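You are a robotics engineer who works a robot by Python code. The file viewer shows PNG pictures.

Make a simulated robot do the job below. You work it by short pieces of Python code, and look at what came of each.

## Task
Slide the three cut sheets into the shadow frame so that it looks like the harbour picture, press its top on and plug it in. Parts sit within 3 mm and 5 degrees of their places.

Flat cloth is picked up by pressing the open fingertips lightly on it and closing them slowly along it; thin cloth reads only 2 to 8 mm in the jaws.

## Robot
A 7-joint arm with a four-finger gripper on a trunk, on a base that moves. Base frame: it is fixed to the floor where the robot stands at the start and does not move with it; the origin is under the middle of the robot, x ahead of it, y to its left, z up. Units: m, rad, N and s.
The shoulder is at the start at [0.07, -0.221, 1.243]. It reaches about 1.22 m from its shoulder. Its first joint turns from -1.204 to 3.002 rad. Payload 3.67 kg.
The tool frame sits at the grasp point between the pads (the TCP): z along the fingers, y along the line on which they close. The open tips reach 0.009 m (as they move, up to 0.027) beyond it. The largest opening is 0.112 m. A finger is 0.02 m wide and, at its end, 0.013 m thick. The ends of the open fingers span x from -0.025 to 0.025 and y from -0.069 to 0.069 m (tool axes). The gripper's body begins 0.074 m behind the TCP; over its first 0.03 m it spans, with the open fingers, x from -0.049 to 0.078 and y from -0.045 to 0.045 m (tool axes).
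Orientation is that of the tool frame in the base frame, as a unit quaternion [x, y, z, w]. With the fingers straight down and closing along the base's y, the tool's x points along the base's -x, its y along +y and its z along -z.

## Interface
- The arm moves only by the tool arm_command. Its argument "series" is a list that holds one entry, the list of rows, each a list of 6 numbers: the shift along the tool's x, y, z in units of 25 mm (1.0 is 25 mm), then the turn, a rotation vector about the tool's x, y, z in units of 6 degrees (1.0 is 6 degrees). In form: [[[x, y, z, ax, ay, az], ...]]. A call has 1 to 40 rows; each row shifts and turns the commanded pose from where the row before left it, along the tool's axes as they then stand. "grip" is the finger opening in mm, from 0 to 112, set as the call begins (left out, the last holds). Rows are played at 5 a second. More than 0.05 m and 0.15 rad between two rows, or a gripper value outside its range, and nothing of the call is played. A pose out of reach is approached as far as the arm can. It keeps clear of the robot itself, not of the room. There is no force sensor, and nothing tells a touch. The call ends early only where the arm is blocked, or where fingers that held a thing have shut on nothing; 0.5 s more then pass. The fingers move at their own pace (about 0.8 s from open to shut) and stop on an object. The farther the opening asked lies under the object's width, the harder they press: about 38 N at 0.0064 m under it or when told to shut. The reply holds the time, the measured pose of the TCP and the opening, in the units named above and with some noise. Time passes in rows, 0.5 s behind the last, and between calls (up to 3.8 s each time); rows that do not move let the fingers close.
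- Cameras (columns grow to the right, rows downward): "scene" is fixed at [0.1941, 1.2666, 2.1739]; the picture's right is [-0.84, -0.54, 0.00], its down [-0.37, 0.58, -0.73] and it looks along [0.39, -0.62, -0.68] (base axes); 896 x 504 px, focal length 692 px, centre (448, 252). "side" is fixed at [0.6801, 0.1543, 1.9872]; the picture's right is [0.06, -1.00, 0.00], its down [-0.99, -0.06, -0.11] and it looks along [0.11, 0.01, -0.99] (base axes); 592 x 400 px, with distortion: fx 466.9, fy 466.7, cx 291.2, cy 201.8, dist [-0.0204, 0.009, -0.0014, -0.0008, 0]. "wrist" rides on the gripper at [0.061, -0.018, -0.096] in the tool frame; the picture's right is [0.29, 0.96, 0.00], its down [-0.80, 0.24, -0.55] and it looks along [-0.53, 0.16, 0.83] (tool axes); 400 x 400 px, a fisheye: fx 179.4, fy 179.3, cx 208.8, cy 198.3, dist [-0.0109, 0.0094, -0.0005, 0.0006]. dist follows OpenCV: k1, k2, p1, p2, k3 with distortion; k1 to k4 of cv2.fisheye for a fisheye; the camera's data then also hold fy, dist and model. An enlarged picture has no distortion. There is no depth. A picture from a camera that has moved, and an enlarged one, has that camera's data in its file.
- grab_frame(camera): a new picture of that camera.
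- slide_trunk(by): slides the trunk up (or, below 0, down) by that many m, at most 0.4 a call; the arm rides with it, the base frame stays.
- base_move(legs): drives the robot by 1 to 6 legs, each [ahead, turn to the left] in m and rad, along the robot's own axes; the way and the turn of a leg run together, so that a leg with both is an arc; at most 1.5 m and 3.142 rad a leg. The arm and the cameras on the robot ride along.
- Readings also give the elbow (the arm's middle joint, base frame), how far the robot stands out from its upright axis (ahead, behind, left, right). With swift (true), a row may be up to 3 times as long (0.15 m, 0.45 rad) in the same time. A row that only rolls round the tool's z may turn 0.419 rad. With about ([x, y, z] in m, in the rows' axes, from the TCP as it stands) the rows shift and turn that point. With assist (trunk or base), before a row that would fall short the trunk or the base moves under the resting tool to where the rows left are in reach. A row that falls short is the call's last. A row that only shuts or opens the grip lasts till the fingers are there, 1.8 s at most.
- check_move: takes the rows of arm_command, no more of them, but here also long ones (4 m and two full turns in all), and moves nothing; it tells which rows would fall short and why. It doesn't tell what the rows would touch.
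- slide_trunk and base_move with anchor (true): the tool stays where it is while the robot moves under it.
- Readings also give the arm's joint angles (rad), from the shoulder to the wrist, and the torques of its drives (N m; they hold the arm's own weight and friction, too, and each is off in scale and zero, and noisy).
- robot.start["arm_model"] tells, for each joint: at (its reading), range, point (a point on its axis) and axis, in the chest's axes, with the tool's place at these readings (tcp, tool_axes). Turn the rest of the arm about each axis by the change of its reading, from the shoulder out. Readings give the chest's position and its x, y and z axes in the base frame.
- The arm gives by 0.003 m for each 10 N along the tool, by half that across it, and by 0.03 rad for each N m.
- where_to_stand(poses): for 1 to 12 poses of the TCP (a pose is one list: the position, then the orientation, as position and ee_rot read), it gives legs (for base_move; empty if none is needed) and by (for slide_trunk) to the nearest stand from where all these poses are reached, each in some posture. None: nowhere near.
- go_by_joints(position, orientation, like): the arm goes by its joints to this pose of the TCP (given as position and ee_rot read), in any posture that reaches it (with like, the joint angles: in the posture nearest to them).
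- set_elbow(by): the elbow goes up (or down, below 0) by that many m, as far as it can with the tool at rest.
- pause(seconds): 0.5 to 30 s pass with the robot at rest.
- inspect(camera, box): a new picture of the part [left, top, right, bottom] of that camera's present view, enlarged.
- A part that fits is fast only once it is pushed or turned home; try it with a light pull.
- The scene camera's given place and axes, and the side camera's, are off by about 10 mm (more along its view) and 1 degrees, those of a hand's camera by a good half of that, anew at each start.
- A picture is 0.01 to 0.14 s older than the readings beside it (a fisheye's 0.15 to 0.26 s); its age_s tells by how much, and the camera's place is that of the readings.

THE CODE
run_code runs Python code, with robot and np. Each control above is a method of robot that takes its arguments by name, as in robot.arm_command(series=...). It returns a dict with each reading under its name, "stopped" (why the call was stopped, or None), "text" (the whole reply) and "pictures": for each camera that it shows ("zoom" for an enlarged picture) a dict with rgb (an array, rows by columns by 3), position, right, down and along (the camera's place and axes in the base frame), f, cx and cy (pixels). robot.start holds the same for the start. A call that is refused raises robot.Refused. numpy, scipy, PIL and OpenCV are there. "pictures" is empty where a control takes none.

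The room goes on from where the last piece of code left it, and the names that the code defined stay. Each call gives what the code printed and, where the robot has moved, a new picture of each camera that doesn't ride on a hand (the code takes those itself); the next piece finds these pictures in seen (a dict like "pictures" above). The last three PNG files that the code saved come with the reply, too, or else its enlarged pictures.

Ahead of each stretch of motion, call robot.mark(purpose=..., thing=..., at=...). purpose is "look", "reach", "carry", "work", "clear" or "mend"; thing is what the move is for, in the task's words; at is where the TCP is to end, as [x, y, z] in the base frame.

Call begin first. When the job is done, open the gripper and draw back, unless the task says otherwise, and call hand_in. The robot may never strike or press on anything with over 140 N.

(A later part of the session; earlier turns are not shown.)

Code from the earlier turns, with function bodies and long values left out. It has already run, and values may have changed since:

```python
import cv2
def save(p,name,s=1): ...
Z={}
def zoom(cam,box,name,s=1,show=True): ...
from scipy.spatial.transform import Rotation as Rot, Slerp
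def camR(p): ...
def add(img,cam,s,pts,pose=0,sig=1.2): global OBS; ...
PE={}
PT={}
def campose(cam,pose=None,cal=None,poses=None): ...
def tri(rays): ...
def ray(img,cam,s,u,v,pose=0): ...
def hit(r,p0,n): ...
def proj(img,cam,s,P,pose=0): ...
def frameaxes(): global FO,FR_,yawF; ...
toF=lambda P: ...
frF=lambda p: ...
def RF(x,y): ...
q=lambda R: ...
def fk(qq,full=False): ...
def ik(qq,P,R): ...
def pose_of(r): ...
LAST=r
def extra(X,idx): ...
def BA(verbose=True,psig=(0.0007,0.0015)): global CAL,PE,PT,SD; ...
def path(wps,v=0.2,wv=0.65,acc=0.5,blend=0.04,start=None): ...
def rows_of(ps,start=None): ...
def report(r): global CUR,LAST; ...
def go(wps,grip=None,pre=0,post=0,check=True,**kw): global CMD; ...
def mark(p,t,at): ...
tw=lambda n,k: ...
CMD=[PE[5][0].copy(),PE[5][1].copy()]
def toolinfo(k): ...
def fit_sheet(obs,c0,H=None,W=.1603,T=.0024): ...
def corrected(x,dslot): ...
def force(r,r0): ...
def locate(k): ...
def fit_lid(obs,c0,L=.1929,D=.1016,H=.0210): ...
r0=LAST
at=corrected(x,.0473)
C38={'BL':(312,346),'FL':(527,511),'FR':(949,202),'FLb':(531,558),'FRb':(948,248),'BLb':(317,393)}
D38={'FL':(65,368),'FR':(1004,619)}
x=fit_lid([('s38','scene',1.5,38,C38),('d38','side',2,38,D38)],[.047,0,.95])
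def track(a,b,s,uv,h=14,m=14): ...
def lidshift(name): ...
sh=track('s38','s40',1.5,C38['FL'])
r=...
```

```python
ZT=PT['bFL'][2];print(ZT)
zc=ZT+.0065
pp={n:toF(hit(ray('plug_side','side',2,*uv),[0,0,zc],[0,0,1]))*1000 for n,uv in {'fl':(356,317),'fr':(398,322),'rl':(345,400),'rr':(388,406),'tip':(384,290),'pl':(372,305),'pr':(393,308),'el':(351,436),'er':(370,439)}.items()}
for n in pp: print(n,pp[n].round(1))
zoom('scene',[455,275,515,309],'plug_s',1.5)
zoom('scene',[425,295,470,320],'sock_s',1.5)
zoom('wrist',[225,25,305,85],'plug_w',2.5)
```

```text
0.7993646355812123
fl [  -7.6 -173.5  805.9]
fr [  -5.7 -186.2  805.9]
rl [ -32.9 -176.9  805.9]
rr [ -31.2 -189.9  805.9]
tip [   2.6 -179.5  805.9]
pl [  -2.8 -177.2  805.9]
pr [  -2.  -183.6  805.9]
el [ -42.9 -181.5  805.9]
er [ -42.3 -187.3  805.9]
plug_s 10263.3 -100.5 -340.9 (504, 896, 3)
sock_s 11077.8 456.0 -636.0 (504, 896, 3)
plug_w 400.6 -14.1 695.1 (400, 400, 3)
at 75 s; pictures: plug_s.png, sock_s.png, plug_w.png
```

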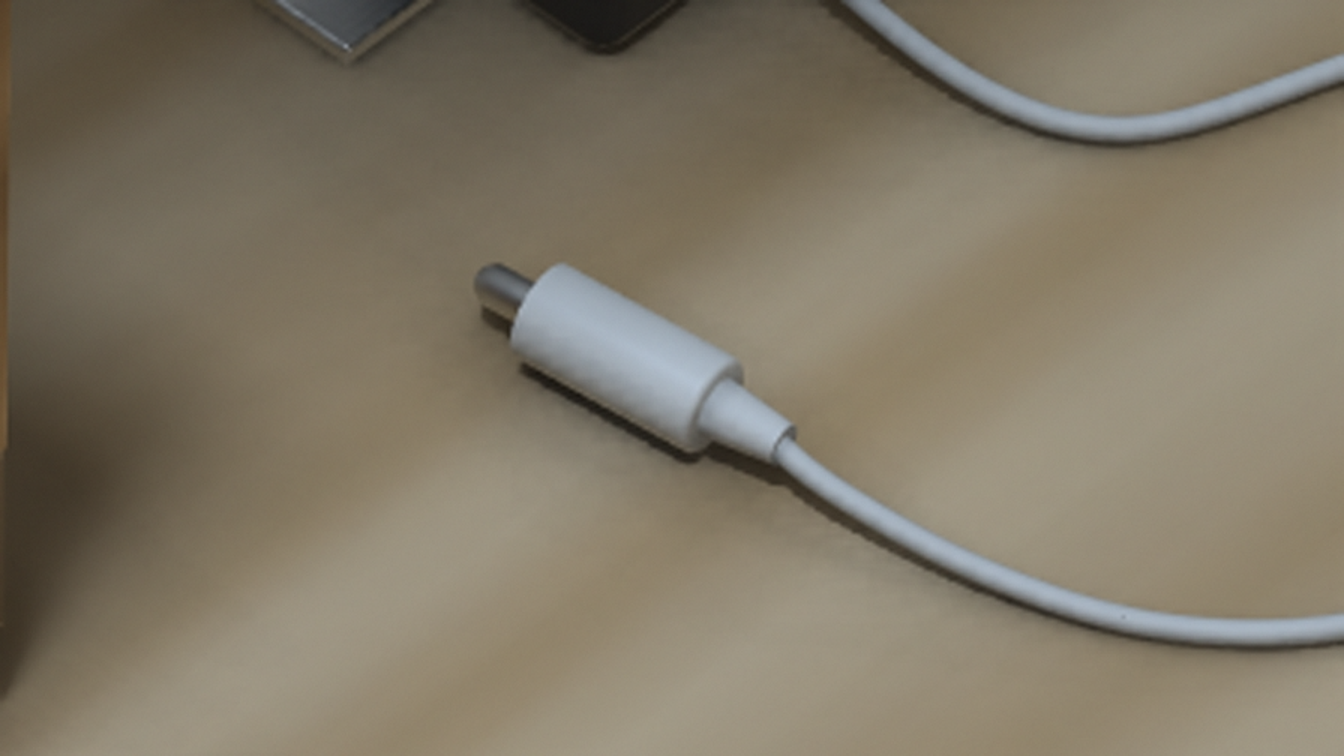

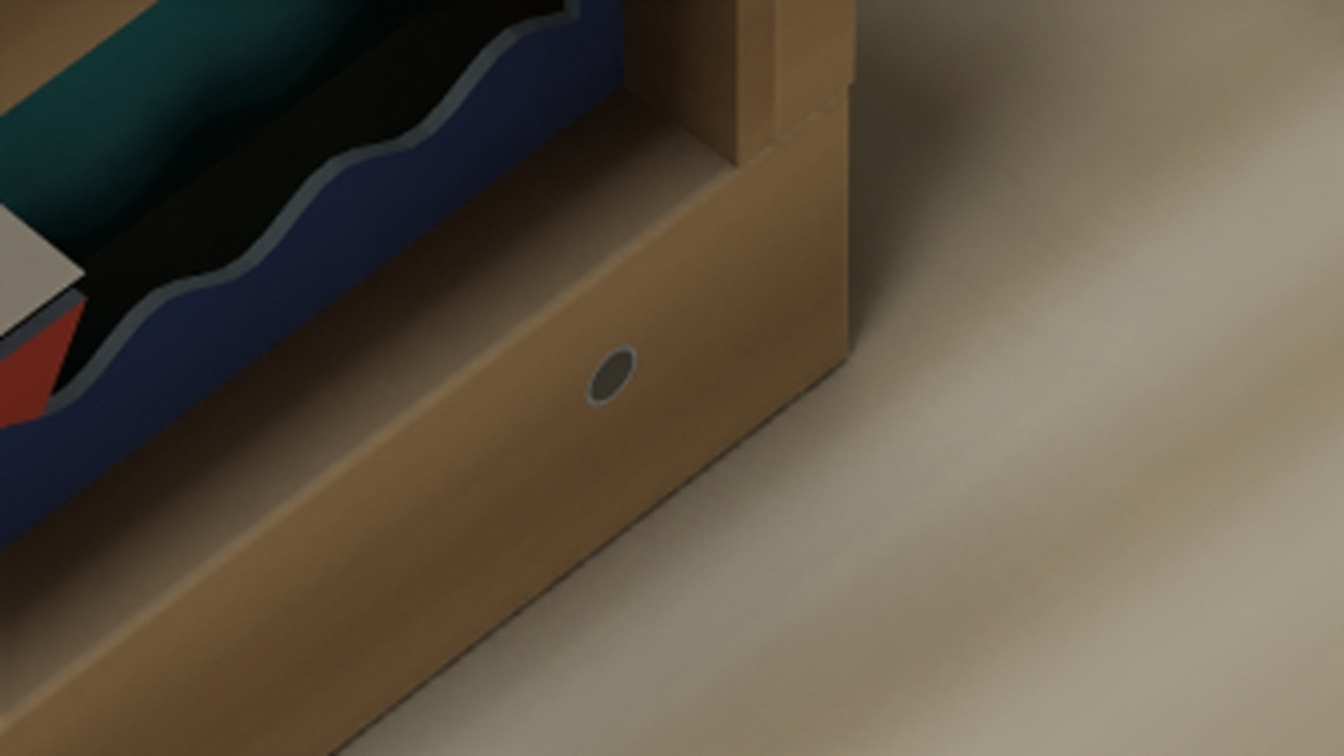

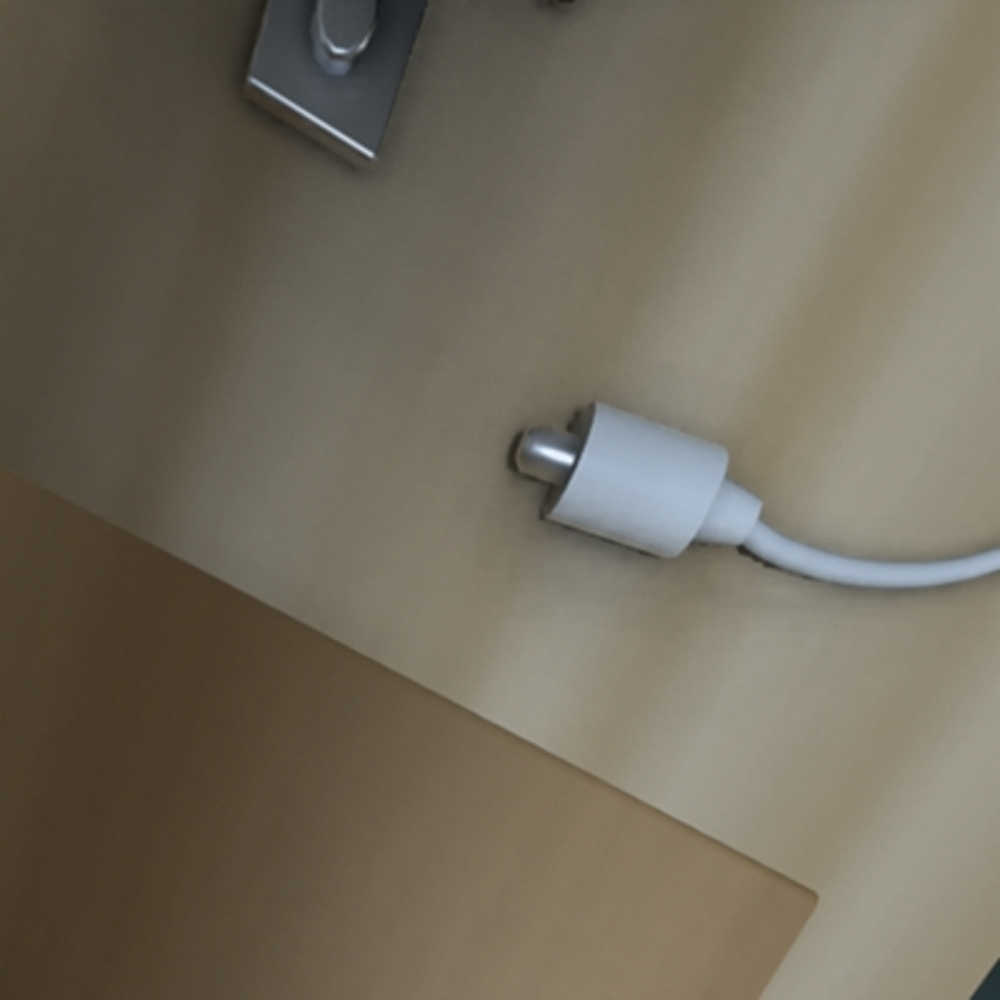

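```python
print('sock',toF(hit(ray('sock_s','scene',1.5,612,375.5),frF([0.0003,0,0]),FR_[:,0]))*1000, toF(hit(ray('fr_side','side',2,740,719),frF([0.0003,0,0]),FR_[:,0]))*1000)
print('relief end',toF(tri([ray('plug_s','scene',1.5,785,445),ray('plug_side','side',2,360.5,437.5)]))*1000,'front',toF(tri([ray('plug_s','scene',1.5,541,310),ray('plug_side','side',2,377,319.5)]))*1000)
hp=np.radians(7.96);Rg=Rot.from_euler('z',hp).as_matrix()@RF([-1,0,0],[0,1,0])
G=np.array([-.00665-.0325*np.cos(hp),-.17985-.0325*np.sin(hp),0])
c=toF(CMD[0])
mark('clear','top of the frame',frF([c[0],c[1],1.035]))
r=go([],grip=34,post=2)
mark('reach','plug',frF(G+[0,0,.827]))
r=go([(frF([c[0],c[1],1.042]),CMD[1],.12),(frF(G+[0,0,1.03]),Rot.from_euler('z',np.radians(25)).as_matrix()@Rg),(frF(G+[0,0,.90]),Rg),(frF(G+[0,0,.853]),Rg,.1)],blend=[.02,.045,0],v=.2,acc=.4)
zoom('scene',[415,225,565,320],'s43',1.5)
zoom('wrist',[150,130,270,250],'w43',3)
zoom('side',[240,170,340,240],'d43',2)
```

```text
sock [  0.3    -56.1286 824.3666] [  0.3    -52.6662 810.3203]
relief end [ -42.6074 -184.4015  804.9131] front [  -6.6694 -179.8834  805.1544]
2 rows
pose 42 t 75.7 stopped None gap 0.0342
 cmd [ 48.7  -3.3 994.8] meas [ 48.5  -3.1 994.1] viaCam [ 46.6  -5.2 995. ] rot err deg [ 0.1  -0.2  -0.26] [ 0.1  -0.27 -0.13]
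 q [2.325, 0.058, 0.293, 1.731, -0.414, -0.665, -0.415] tau [41.67, 2.06, 4.71, -12.07, 0.24, -0.3, -0.31] chest [0.1728, 0.0418, 1.2436]
check: every row is in reach
18 rows
pose 43 t 79.7 stopped None gap 0.0342
 cmd [ -38.8 -184.4  853. ] meas [ -38.3 -182.8  852.8] viaCam [ -37.6 -183.3  852.3] rot err deg [-0.11 -0.02 -0.21] [-0.18 -0.04 -0.17]
 q [2.265, -0.08, 0.035, 2.152, 0.192, -0.112, 0.456] tau [37.15, 3.0, -1.0, -4.07, 0.22, -0.18, -0.35] chest [0.1713, 0.0415, 1.2435]
s43 3673.2 225.2 143.2 (504, 896, 3)
w43 544.6 195.4 229.6 (400, 400, 3)
d43 2658.9 302.7 181.0 (399, 592, 3)
at 80 s; pictures: scene, side, s43.png, w43.png, d43.png
```

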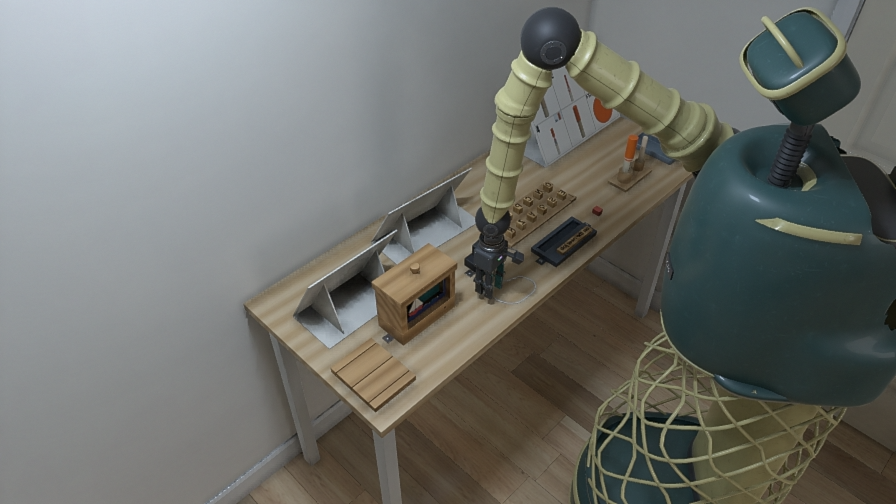

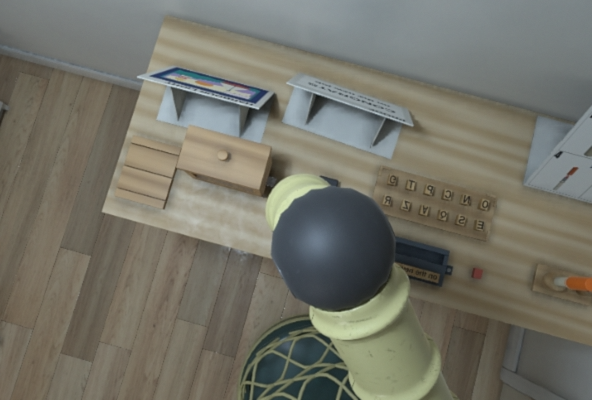

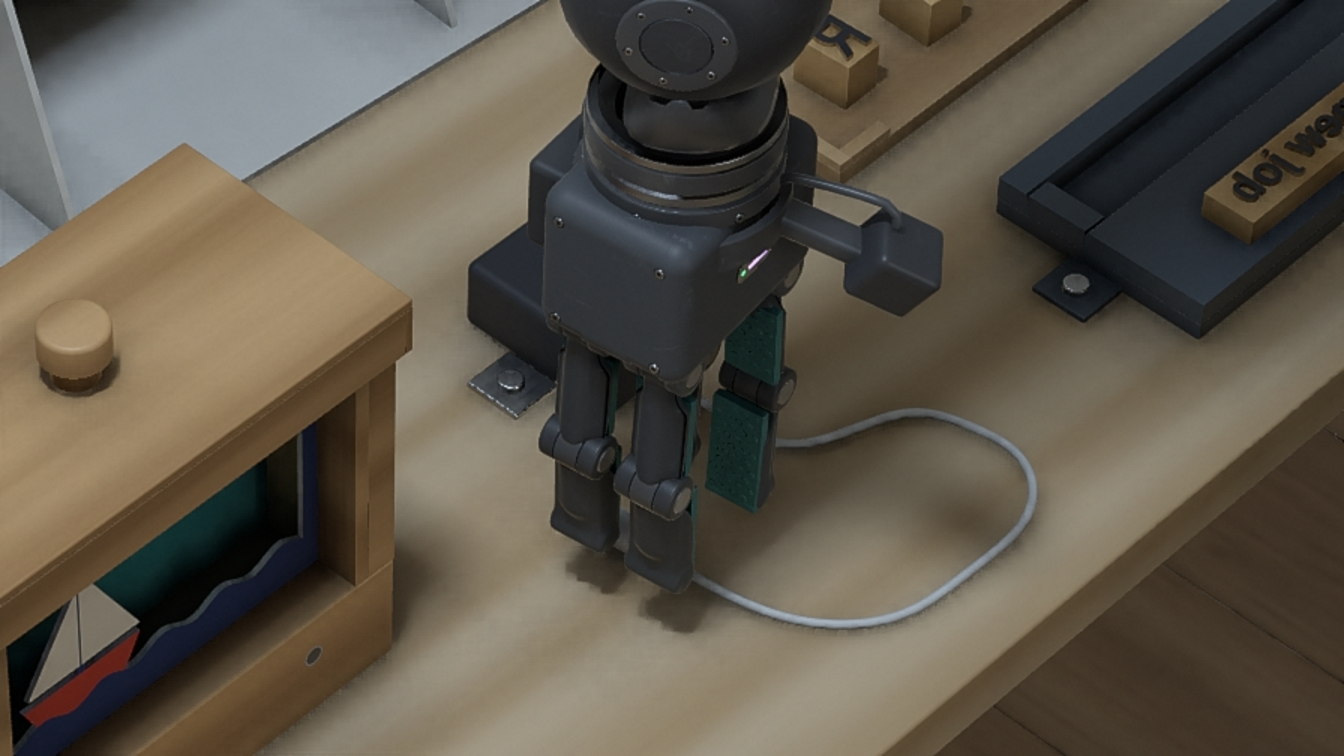

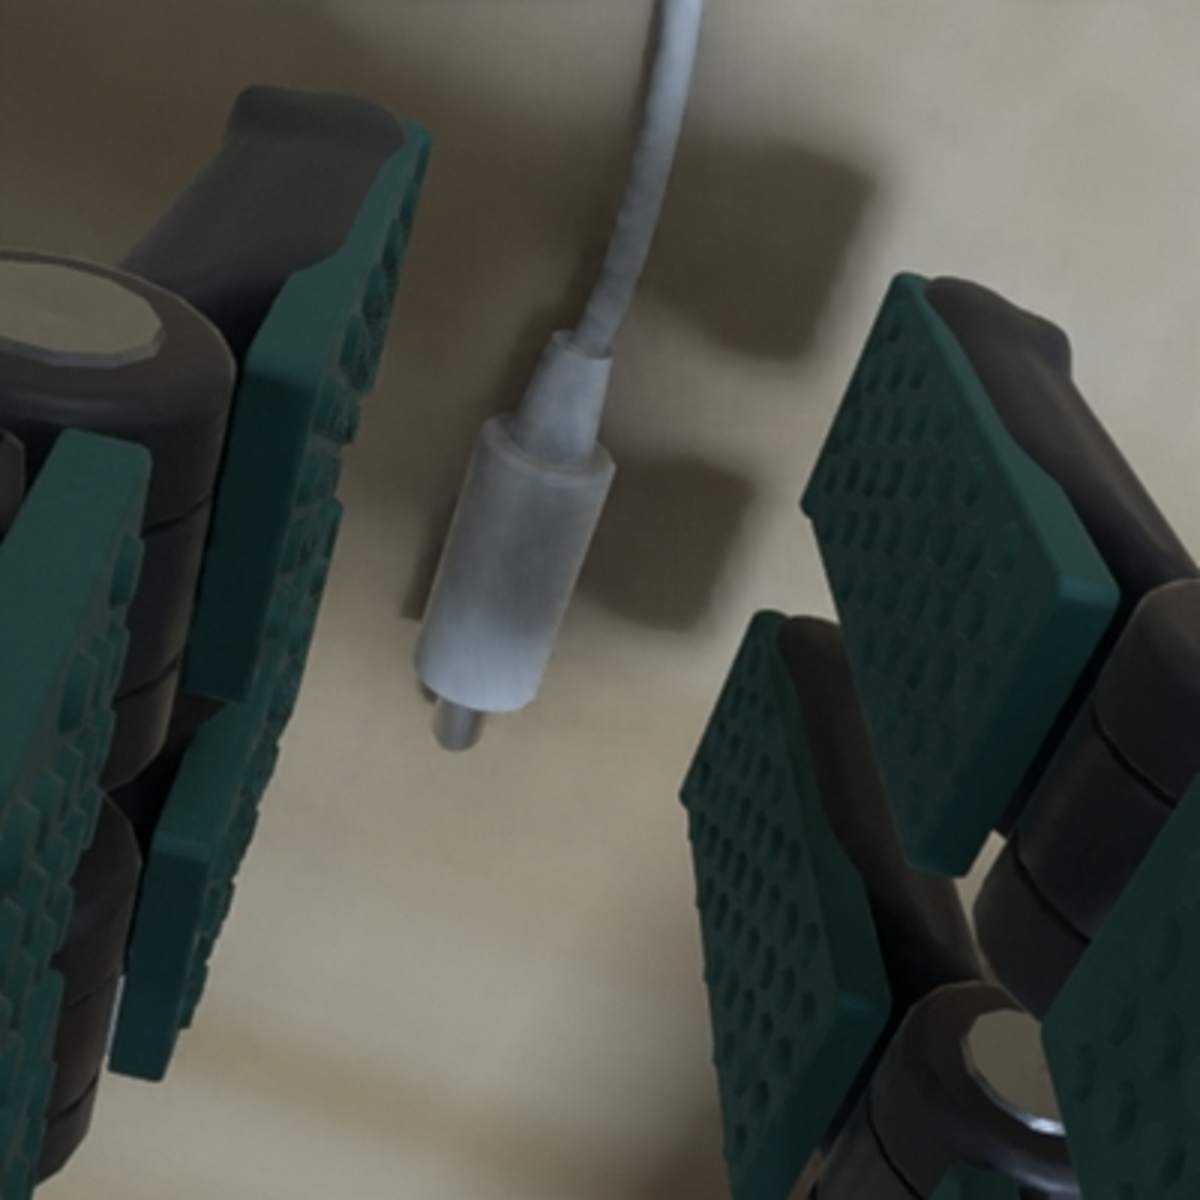

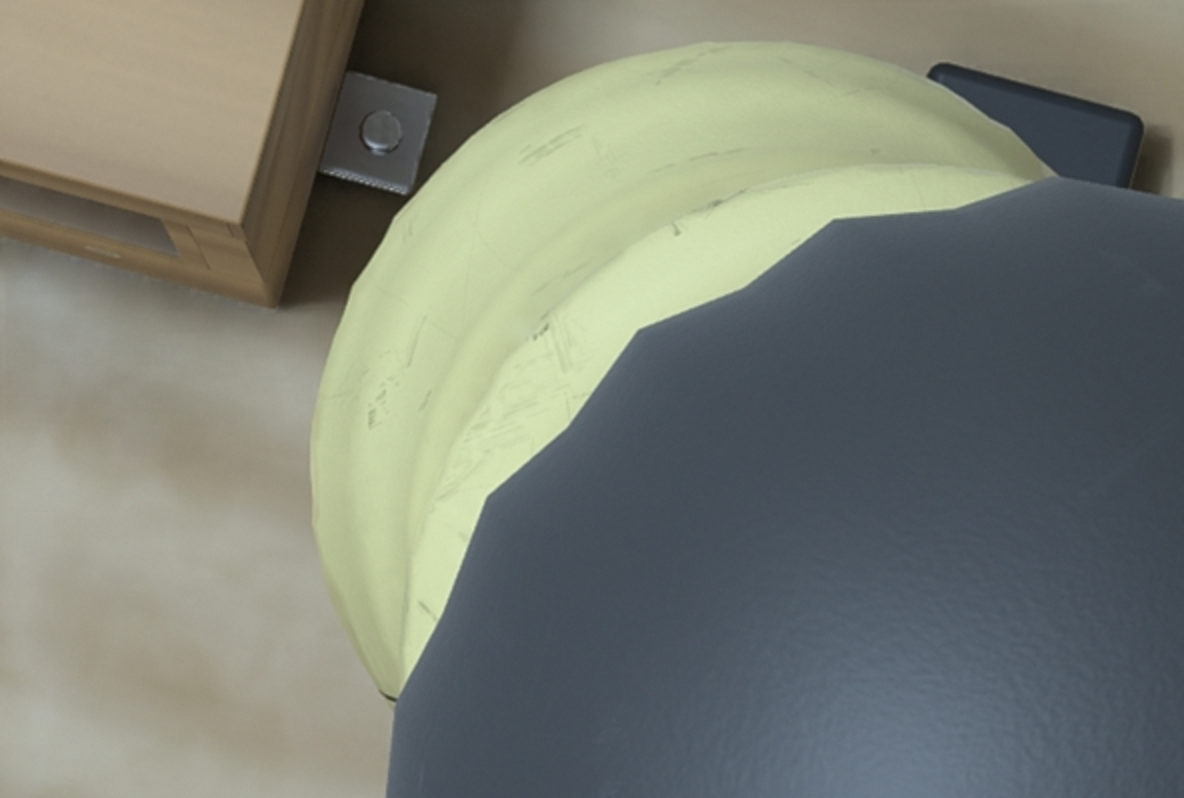

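```python
add('s43','scene',1.5,{'Ts+a':(559.5,222.5),'Ts+b':(659,273),'Ts+c':(555.5,317),'Ts+d':(654,367.5)},pose=43)
add('w43','wrist',3,{'plgE':(582,344,3),'plgF':(477,678,5)},pose=43)
add('plug_s','scene',1.5,{'plgE':(785,445,2.5),'plgF':(541,310,5)})
add('plug_side','side',2,{'plgF':(377,319.5)})
add('sock_s','scene',1.5,{'sock':(612,375.5,2)})
add('d43','side',2,{'sock':(102,251,2)})
BA(['plgE','plgF','sock','bFR','sFR','wRF','pFR','scrA'])
toolinfo(43)
print(np.degrees(FR_.T@Rot.from_matrix(PE[43][1]@Rg.T).as_rotvec()))
toT=lambda P,k:PE[k][1].T@(P-PE[k][0])
for uv in [(485,424),(615,462),(416,660),(537,695)]:
    print(toT(hit(ray('w43','wrist',3,*uv,43),[0,0,PT['plgE'][2]],[0,0,1]),43)*1000)
print('tips',[toT(hit(ray('w43','wrist',3,*uv,43),PE[43][0]+PE[43][1]@[0,.0171,0],PE[43][1][:,1]),43)*1000 for uv in [(896,270),(800,510),(757,610),(678,797)]])
save(Z['wfull'],'w.png',2)
```

```text
rms 0.5611473373197513 n 229
side [ 0.0024  0.0001 -0.0015  0.005   0.003   0.0035] [0.0009 0.0009 0.0008 0.0009 0.0008 0.0007]
scene [ 0.0002  0.0005 -0.0064 -0.0167  0.0026  0.0024] [0.0011 0.0012 0.0014 0.0007 0.0006 0.0007]
wrist [ 0.0036 -0.0001  0.0087  0.0044 -0.004  -0.003 ] [0.0002 0.0002 0.0003 0.001  0.0011 0.001 ]
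pose 0 [ 0.0004  0.0008 -0.0001  0.0006  0.0004 -0.0002]
pose 1 [ 0.001   0.     -0.0005  0.0008  0.0007  0.0002]
pose 2 [-0.0009 -0.0002  0.     -0.0012  0.0002  0.0003]
pose 4 [0.0001 0.     0.001  0.0016 0.0006 0.0006]
pose 5 [-0.0018 -0.0001  0.0003 -0.0018  0.0007 -0.0009]
pose 9 [ 0.0001 -0.0004 -0.0002 -0.0006  0.0029 -0.001 ]
pose 14 [-0.0014  0.     -0.0003  0.0007 -0.001  -0.    ]
pose 18 [ 0.0005 -0.0006  0.     -0.0008 -0.0028  0.0006]
pose 23 [ 0.0009  0.0007 -0.0004  0.0003  0.0004 -0.0004]
pose 27 [ 0.0009  0.0002  0.0011  0.0007 -0.0021  0.0013]
pose 32 [-0.0003 -0.0004 -0.0003  0.0001  0.0007  0.0002]
pose 35 [-0.0001  0.0001 -0.0002 -0.0001 -0.     -0.0002]
pose 43 [ 0.     -0.0001 -0.0001 -0.0002 -0.0007  0.0001]
  outlier w1a scrL [-2.9246 -0.9371]
yaw -12.213868723594754 [0.8481 0.3213 0.    ]
plgE [ -42.9792 -184.3499  805.3412] [0.4 0.4 0.7]
plgF [  -6.7267 -179.7552  805.248 ] [0.5 0.4 0.9]
sock [ -0.9459 -54.7636 826.5053] [0.4 0.4 0.6]
bFR [  0.1331 -92.7312 799.2921] [0.3 0.3 0.6]
sFR [  0.1352 -92.6872 842.2497] [0.3 0.3 0.5]
wRF [  0.0984 -92.7198 944.7768] [0.3 0.3 0.4]
pFR [ 88.6257 -80.4533 946.2265] [0.3 0.3 0.5]
scrA [  54.3584 -208.1168  803.4675] [0.4 0.4 0.6]
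tool 43 [ -38.2931 -182.9252  852.7003] [ -0.0499  -0.1326 -82.2497] cmd [ -38.8672 -184.3993  853.    ]
[-0.1142 -0.0617 -0.2022]
[-4.7932 -6.9724 47.3779]
[-4.9825  5.3922 47.3518]
[-31.2434  -7.0642  47.3991]
[-31.7587   5.5242  47.3728]
tips [array([24.9901, 17.1   , 26.2829]), array([ 5.2558, 17.1   , 25.3125]), array([-4.4581, 17.1   , 25.6799]), array([-24.7011,  17.1   ,  26.0352])]
at 80 s; pictures: w.png
```

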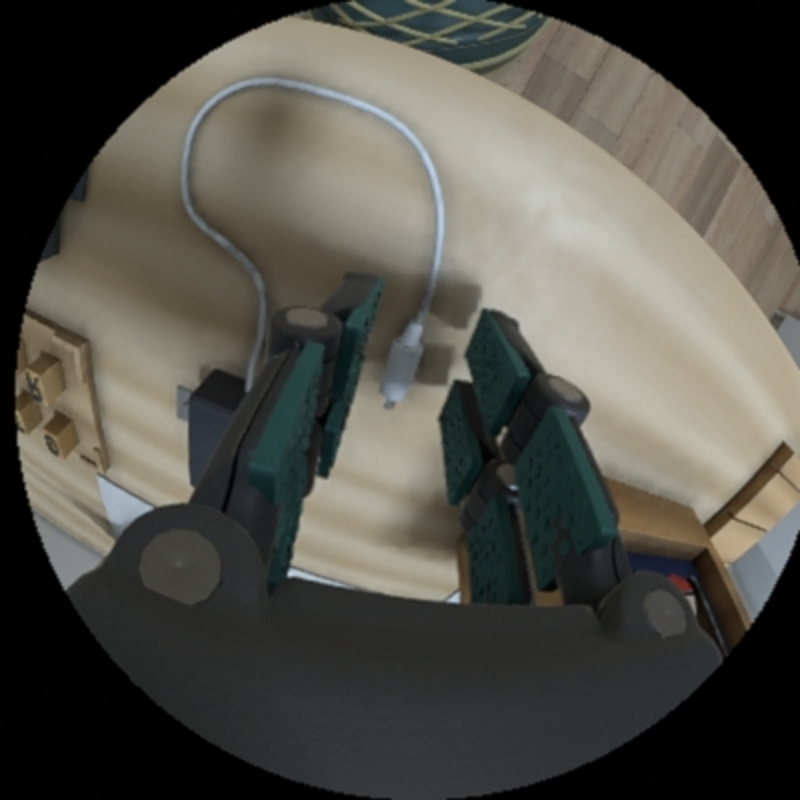

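```python
P=CMD[0]+CMD[1]@np.array([0,-.0009,.0253])
r=go([(P,CMD[1])],v=.04,acc=.12,grip=24,check=False);r0=r
r=go([],grip=0,post=3);print(force(r,r0))
zoom('scene',[430,250,550,318],'s45',1.5)
zoom('wrist',[150,130,270,250],'w45',3)
```

```text
5 rows
pose 44 t 81.2 stopped None gap 0.0238
 cmd [ -38.7 -185.3  827.7] meas [ -40.2 -183.6  828. ] viaCam [ -40.6 -184.9  828.2] rot err deg [-0.11 -0.02 -0.21] [-0.11 -0.12 -0.18]
 q [2.215, -0.079, 0.037, 2.136, 0.192, -0.077, 0.454] tau [37.16, 1.91, -1.01, -3.75, 0.25, -0.31, -0.29] chest [0.1714, 0.0415, 1.2435]
3 rows
pose 45 t 82.1 stopped None gap 0.0127
 cmd [ -38.7 -185.3  827.7] meas [ -39.9 -183.6  827.6] viaCam [ -40.3 -184.8  827.9] rot err deg [-0.11 -0.02 -0.21] [-0.12 -0.09 -0.18]
 q [2.213, -0.077, 0.037, 2.136, 0.192, -0.077, 0.454] tau [37.55, 2.47, -0.8, -3.64, 0.28, -0.23, -0.3] chest [0.1714, 0.0416, 1.2435]
[-0.2157 -0.0601  0.9656]
s45 5131.6 136.7 14.8 (504, 896, 3)
w45 544.6 195.4 229.6 (400, 400, 3)
at 82 s; pictures: scene, side, s45.png, w45.png
```

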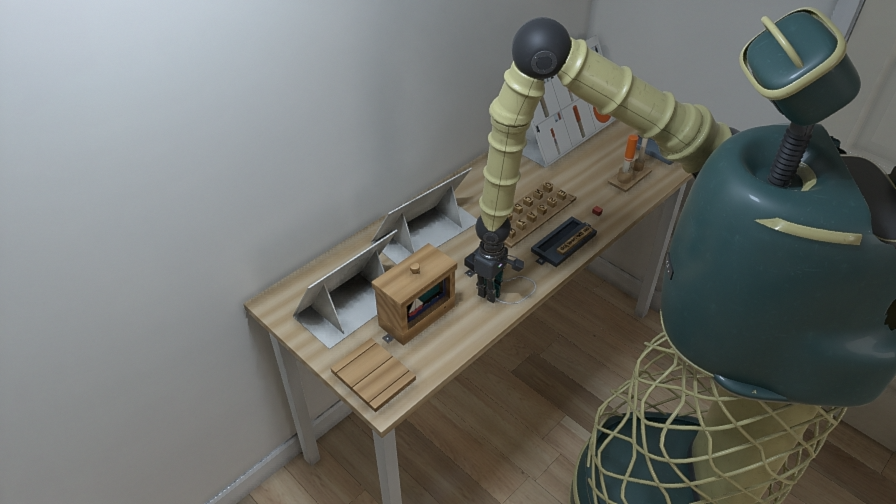

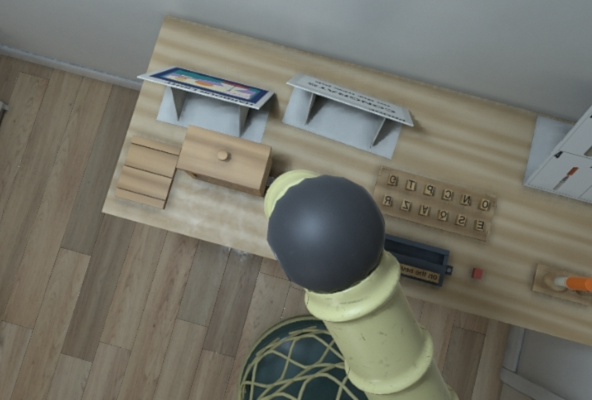

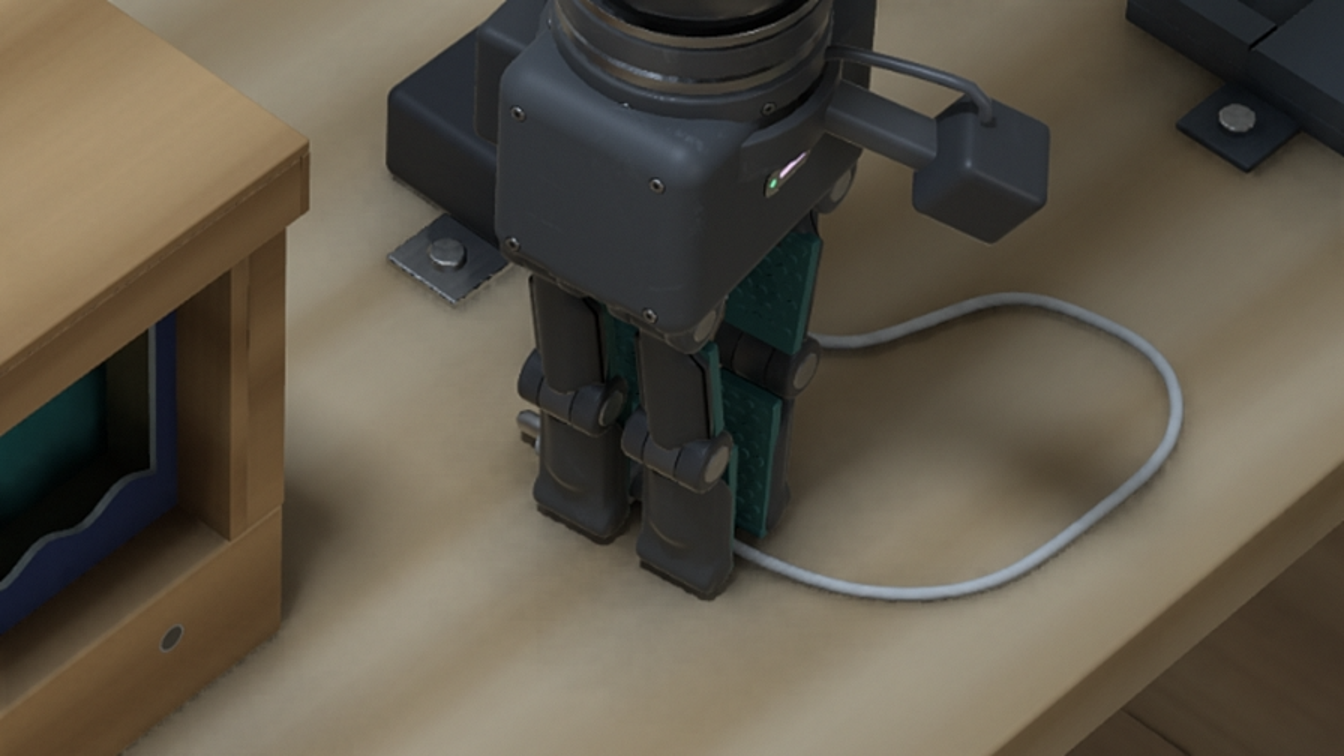

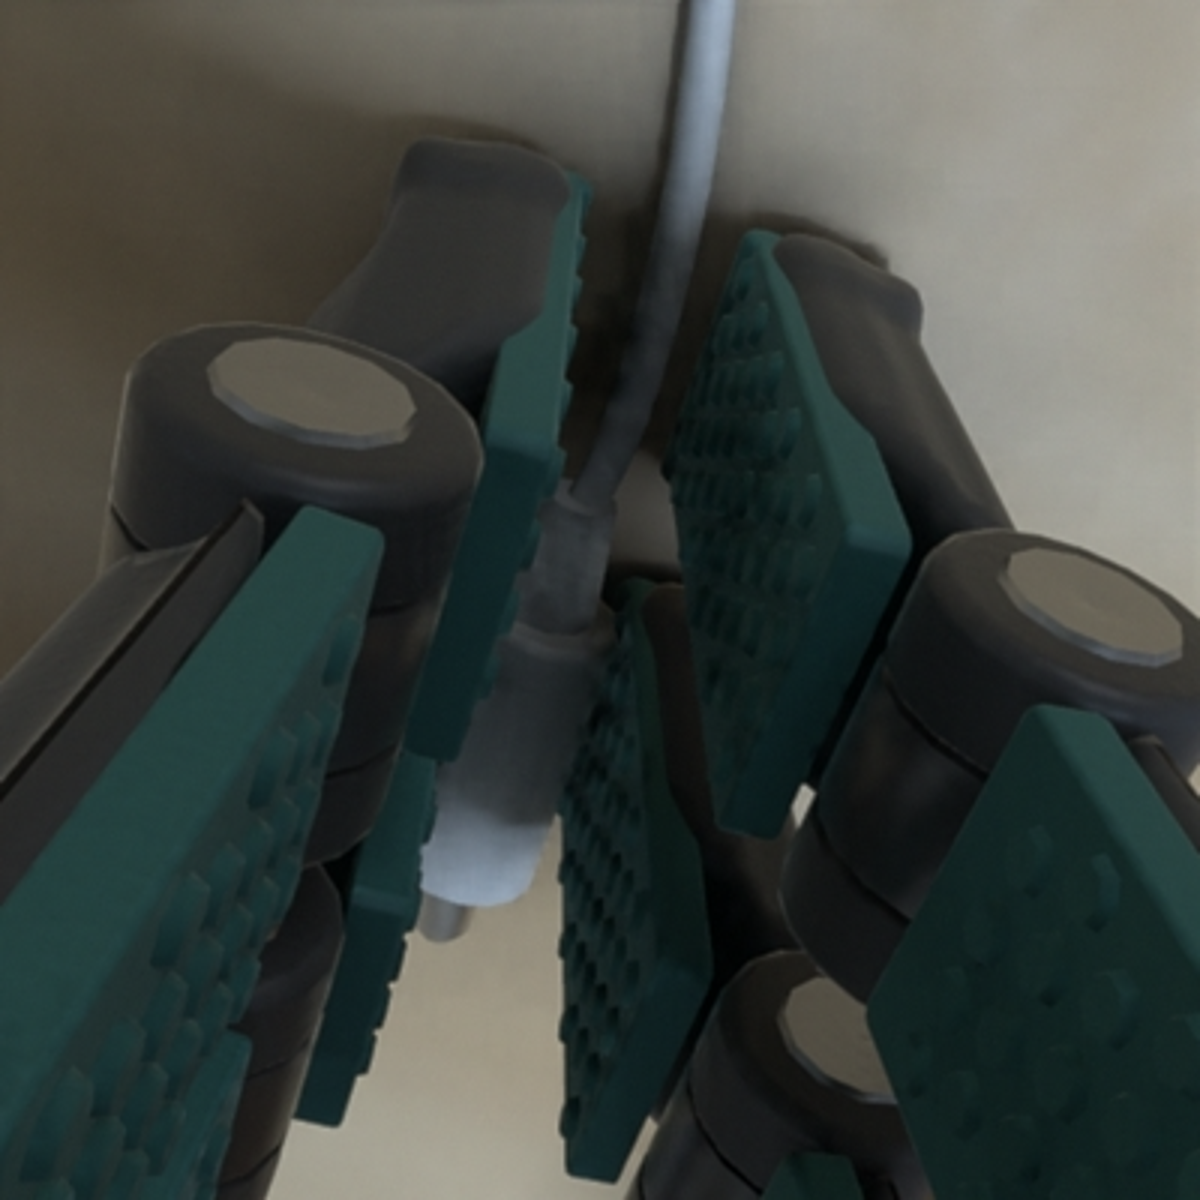

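```python
add('s45','scene',1.5,{'Ts+a':(517.5,114),'Ts+b':(656.5,185.5),'Ts+c':(512.5,244.5),'Ts+d':(650,316.5)},pose=45)
locate(45)
PF=toT(PT['plgF'],45);print('front',PF*1000,'end',toT(PT['plgE'],45)*1000)
print(proj('w45','wrist',3,np.array([PT['plgF'],PT['plgE']]),45))
PF[1]=0
def Rins(phi): return FR_@Rot.from_euler('x',np.radians(phi)).as_matrix()@FR_.T@RF([-1,0,0],[0,1,0])
def plug_at(p,R): return (frF(p)-R@PF,R)
SK=np.array([-.0008,-.0548,.8262]);Ri=Rins(42)
Rm=Slerp([0,1],Rot.from_matrix([CMD[1],Ri]))(0.12).as_matrix()
wps=[plug_at([-.008,-.1805,.817],CMD[1])+(.04,),plug_at([-.028,-.170,.845],Rm)+(.08,),plug_at([-.034,SK[1]-.002,.832],Ri)+(.08,),plug_at([-.018,SK[1],SK[2]],Ri)+(.03,)]
ps=path(wps,blend=[.005,.015,.01],acc=.2,wv=.4);print(len(ps))
qq=np.array(LAST['joint angles']);cp=np.array(LAST['chest position']);cR=np.array(LAST['chest axes']).T
for p_,R_ in ps:
    qq,e,el=ik(qq,cR.T@(p_-cp),cR.T@R_);print((toF(p_+R_@PF)*1000).round(),qq.round(2),round(e,4))
cc=go(wps,blend=[.005,.015,.01],acc=.2,wv=.4,check='only');print(cc)
```

```text
res [-0.1  0.1 -0.1  0.   0.1  0.   0.1  0.1  0.2  0.3  0.1 -0.1 -0.5 -0.4]
tool 45 [ -40.0432 -183.4884  827.5328] [ -0.0851  -0.0912 -82.2544] cmd [ -38.7427 -185.2906  827.7   ]
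front [-33.5172  -0.7467  22.2842] end [ 3.0238 -0.4137 22.1927]
[[454.2504 852.6869]
 [576.7553 494.2668]]
16
[  -6. -181.  809.] [ 2.22 -0.07  0.04  2.14  0.18 -0.08  0.45] 0.0
[  -8. -180.  817.] [ 2.24 -0.07  0.04  2.15  0.18 -0.09  0.46] 0.0
[ -15. -177.  827.] [ 2.26 -0.05  0.06  2.17  0.18 -0.07  0.46] 0.0
[ -24. -171.  839.] [ 2.28 -0.02  0.08  2.2   0.18 -0.04  0.46] 0.0
[ -28. -160.  843.] [2.29 0.04 0.11 2.22 0.17 0.01 0.45] 0.0
[ -29. -147.  842.] [2.27 0.11 0.15 2.22 0.16 0.08 0.44] 0.0
[ -30. -133.  840.] [2.24 0.18 0.19 2.22 0.14 0.14 0.42] 0.0
[ -31. -119.  839.] [2.21 0.26 0.23 2.22 0.12 0.2  0.41] 0.0
[ -32. -106.  837.] [2.18 0.33 0.28 2.22 0.08 0.26 0.4 ] 0.0
[-32. -92. 835.] [2.13 0.4  0.33 2.22 0.05 0.31 0.39] 0.0
[-33. -79. 834.] [ 2.08  0.47  0.38  2.21 -0.    0.36  0.38] 0.0
[-33. -65. 833.] [ 2.02  0.53  0.44  2.2  -0.06  0.41  0.37] 0.0
[-32. -59. 832.] [ 1.98  0.57  0.47  2.2  -0.1   0.43  0.37] 0.0
[-27. -56. 829.] [ 1.98  0.57  0.48  2.18 -0.1   0.42  0.37] 0.0
[-21. -55. 827.] [ 1.97  0.58  0.48  2.17 -0.1   0.41  0.37] 0.0
[-18. -55. 826.] [ 1.97  0.58  0.48  2.16 -0.1   0.4   0.36] 0.0
check: every row is in reach
{'stopped': None, 'text': 'every row is in reach', 'every row is in reach': '', 'pictures': {}}
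at 82 s; pictures: scene, side
```

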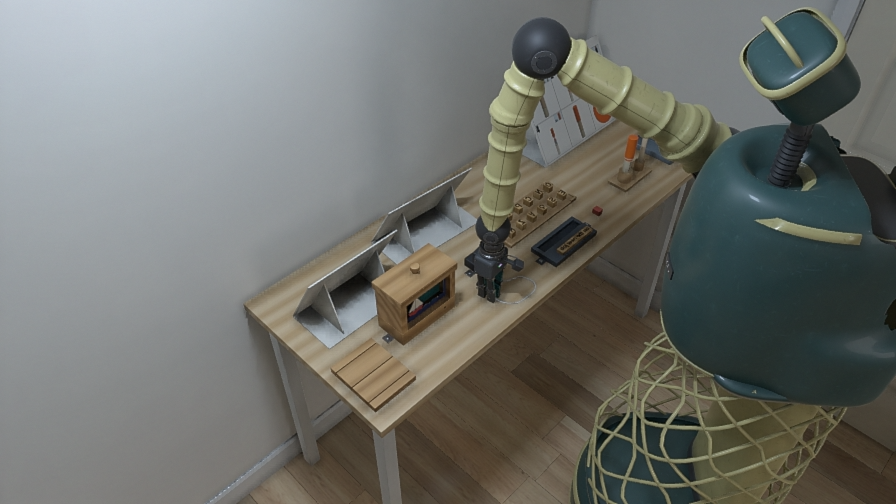

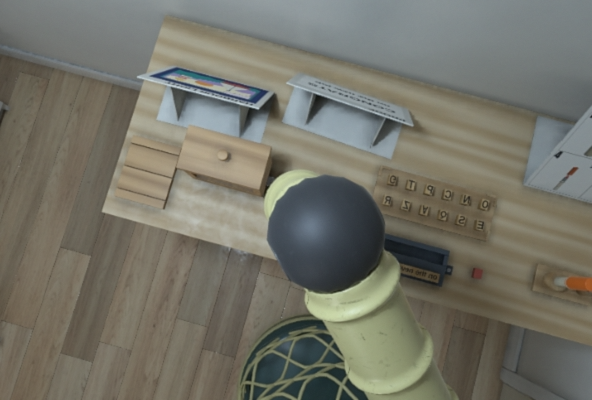

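```python
mark('carry','plug',plug_at([-.001,SK[1],SK[2]],Ri)[0])
r=go(wps,blend=[.005,.015,.01],acc=.2,wv=.4,check=False,post=1)
zoom('scene',[405,265,525,333],'s46',1.5)
zoom('wrist',[165,175,245,255],'w46',3)
zoom('side',[205,170,305,237],'d46',2)
```

```text
17 rows
pose 46 t 86.0 stopped None gap 0.0127
 cmd [-51.5 -69.7 842.8] meas [-52.7 -69.8 841.8] viaCam [-52.5 -70.  843.6] rot err deg [-0.17 -0.04 -0.21] [-0.18  0.15 -0.19]
 q [1.977, 0.564, 0.466, 2.166, -0.127, 0.41, 0.41] tau [37.14, -3.91, 11.81, 0.28, -0.13, 0.22, -0.31] chest [0.1716, 0.0413, 1.2438]
s46 5131.6 322.0 -96.4 (504, 896, 3)
w46 850.2 219.8 114.3 (400, 400, 3)
d46 2763.4 510.3 189.1 (399, 592, 3)
at 86 s; pictures: scene, side, s46.png, w46.png, d46.png
```

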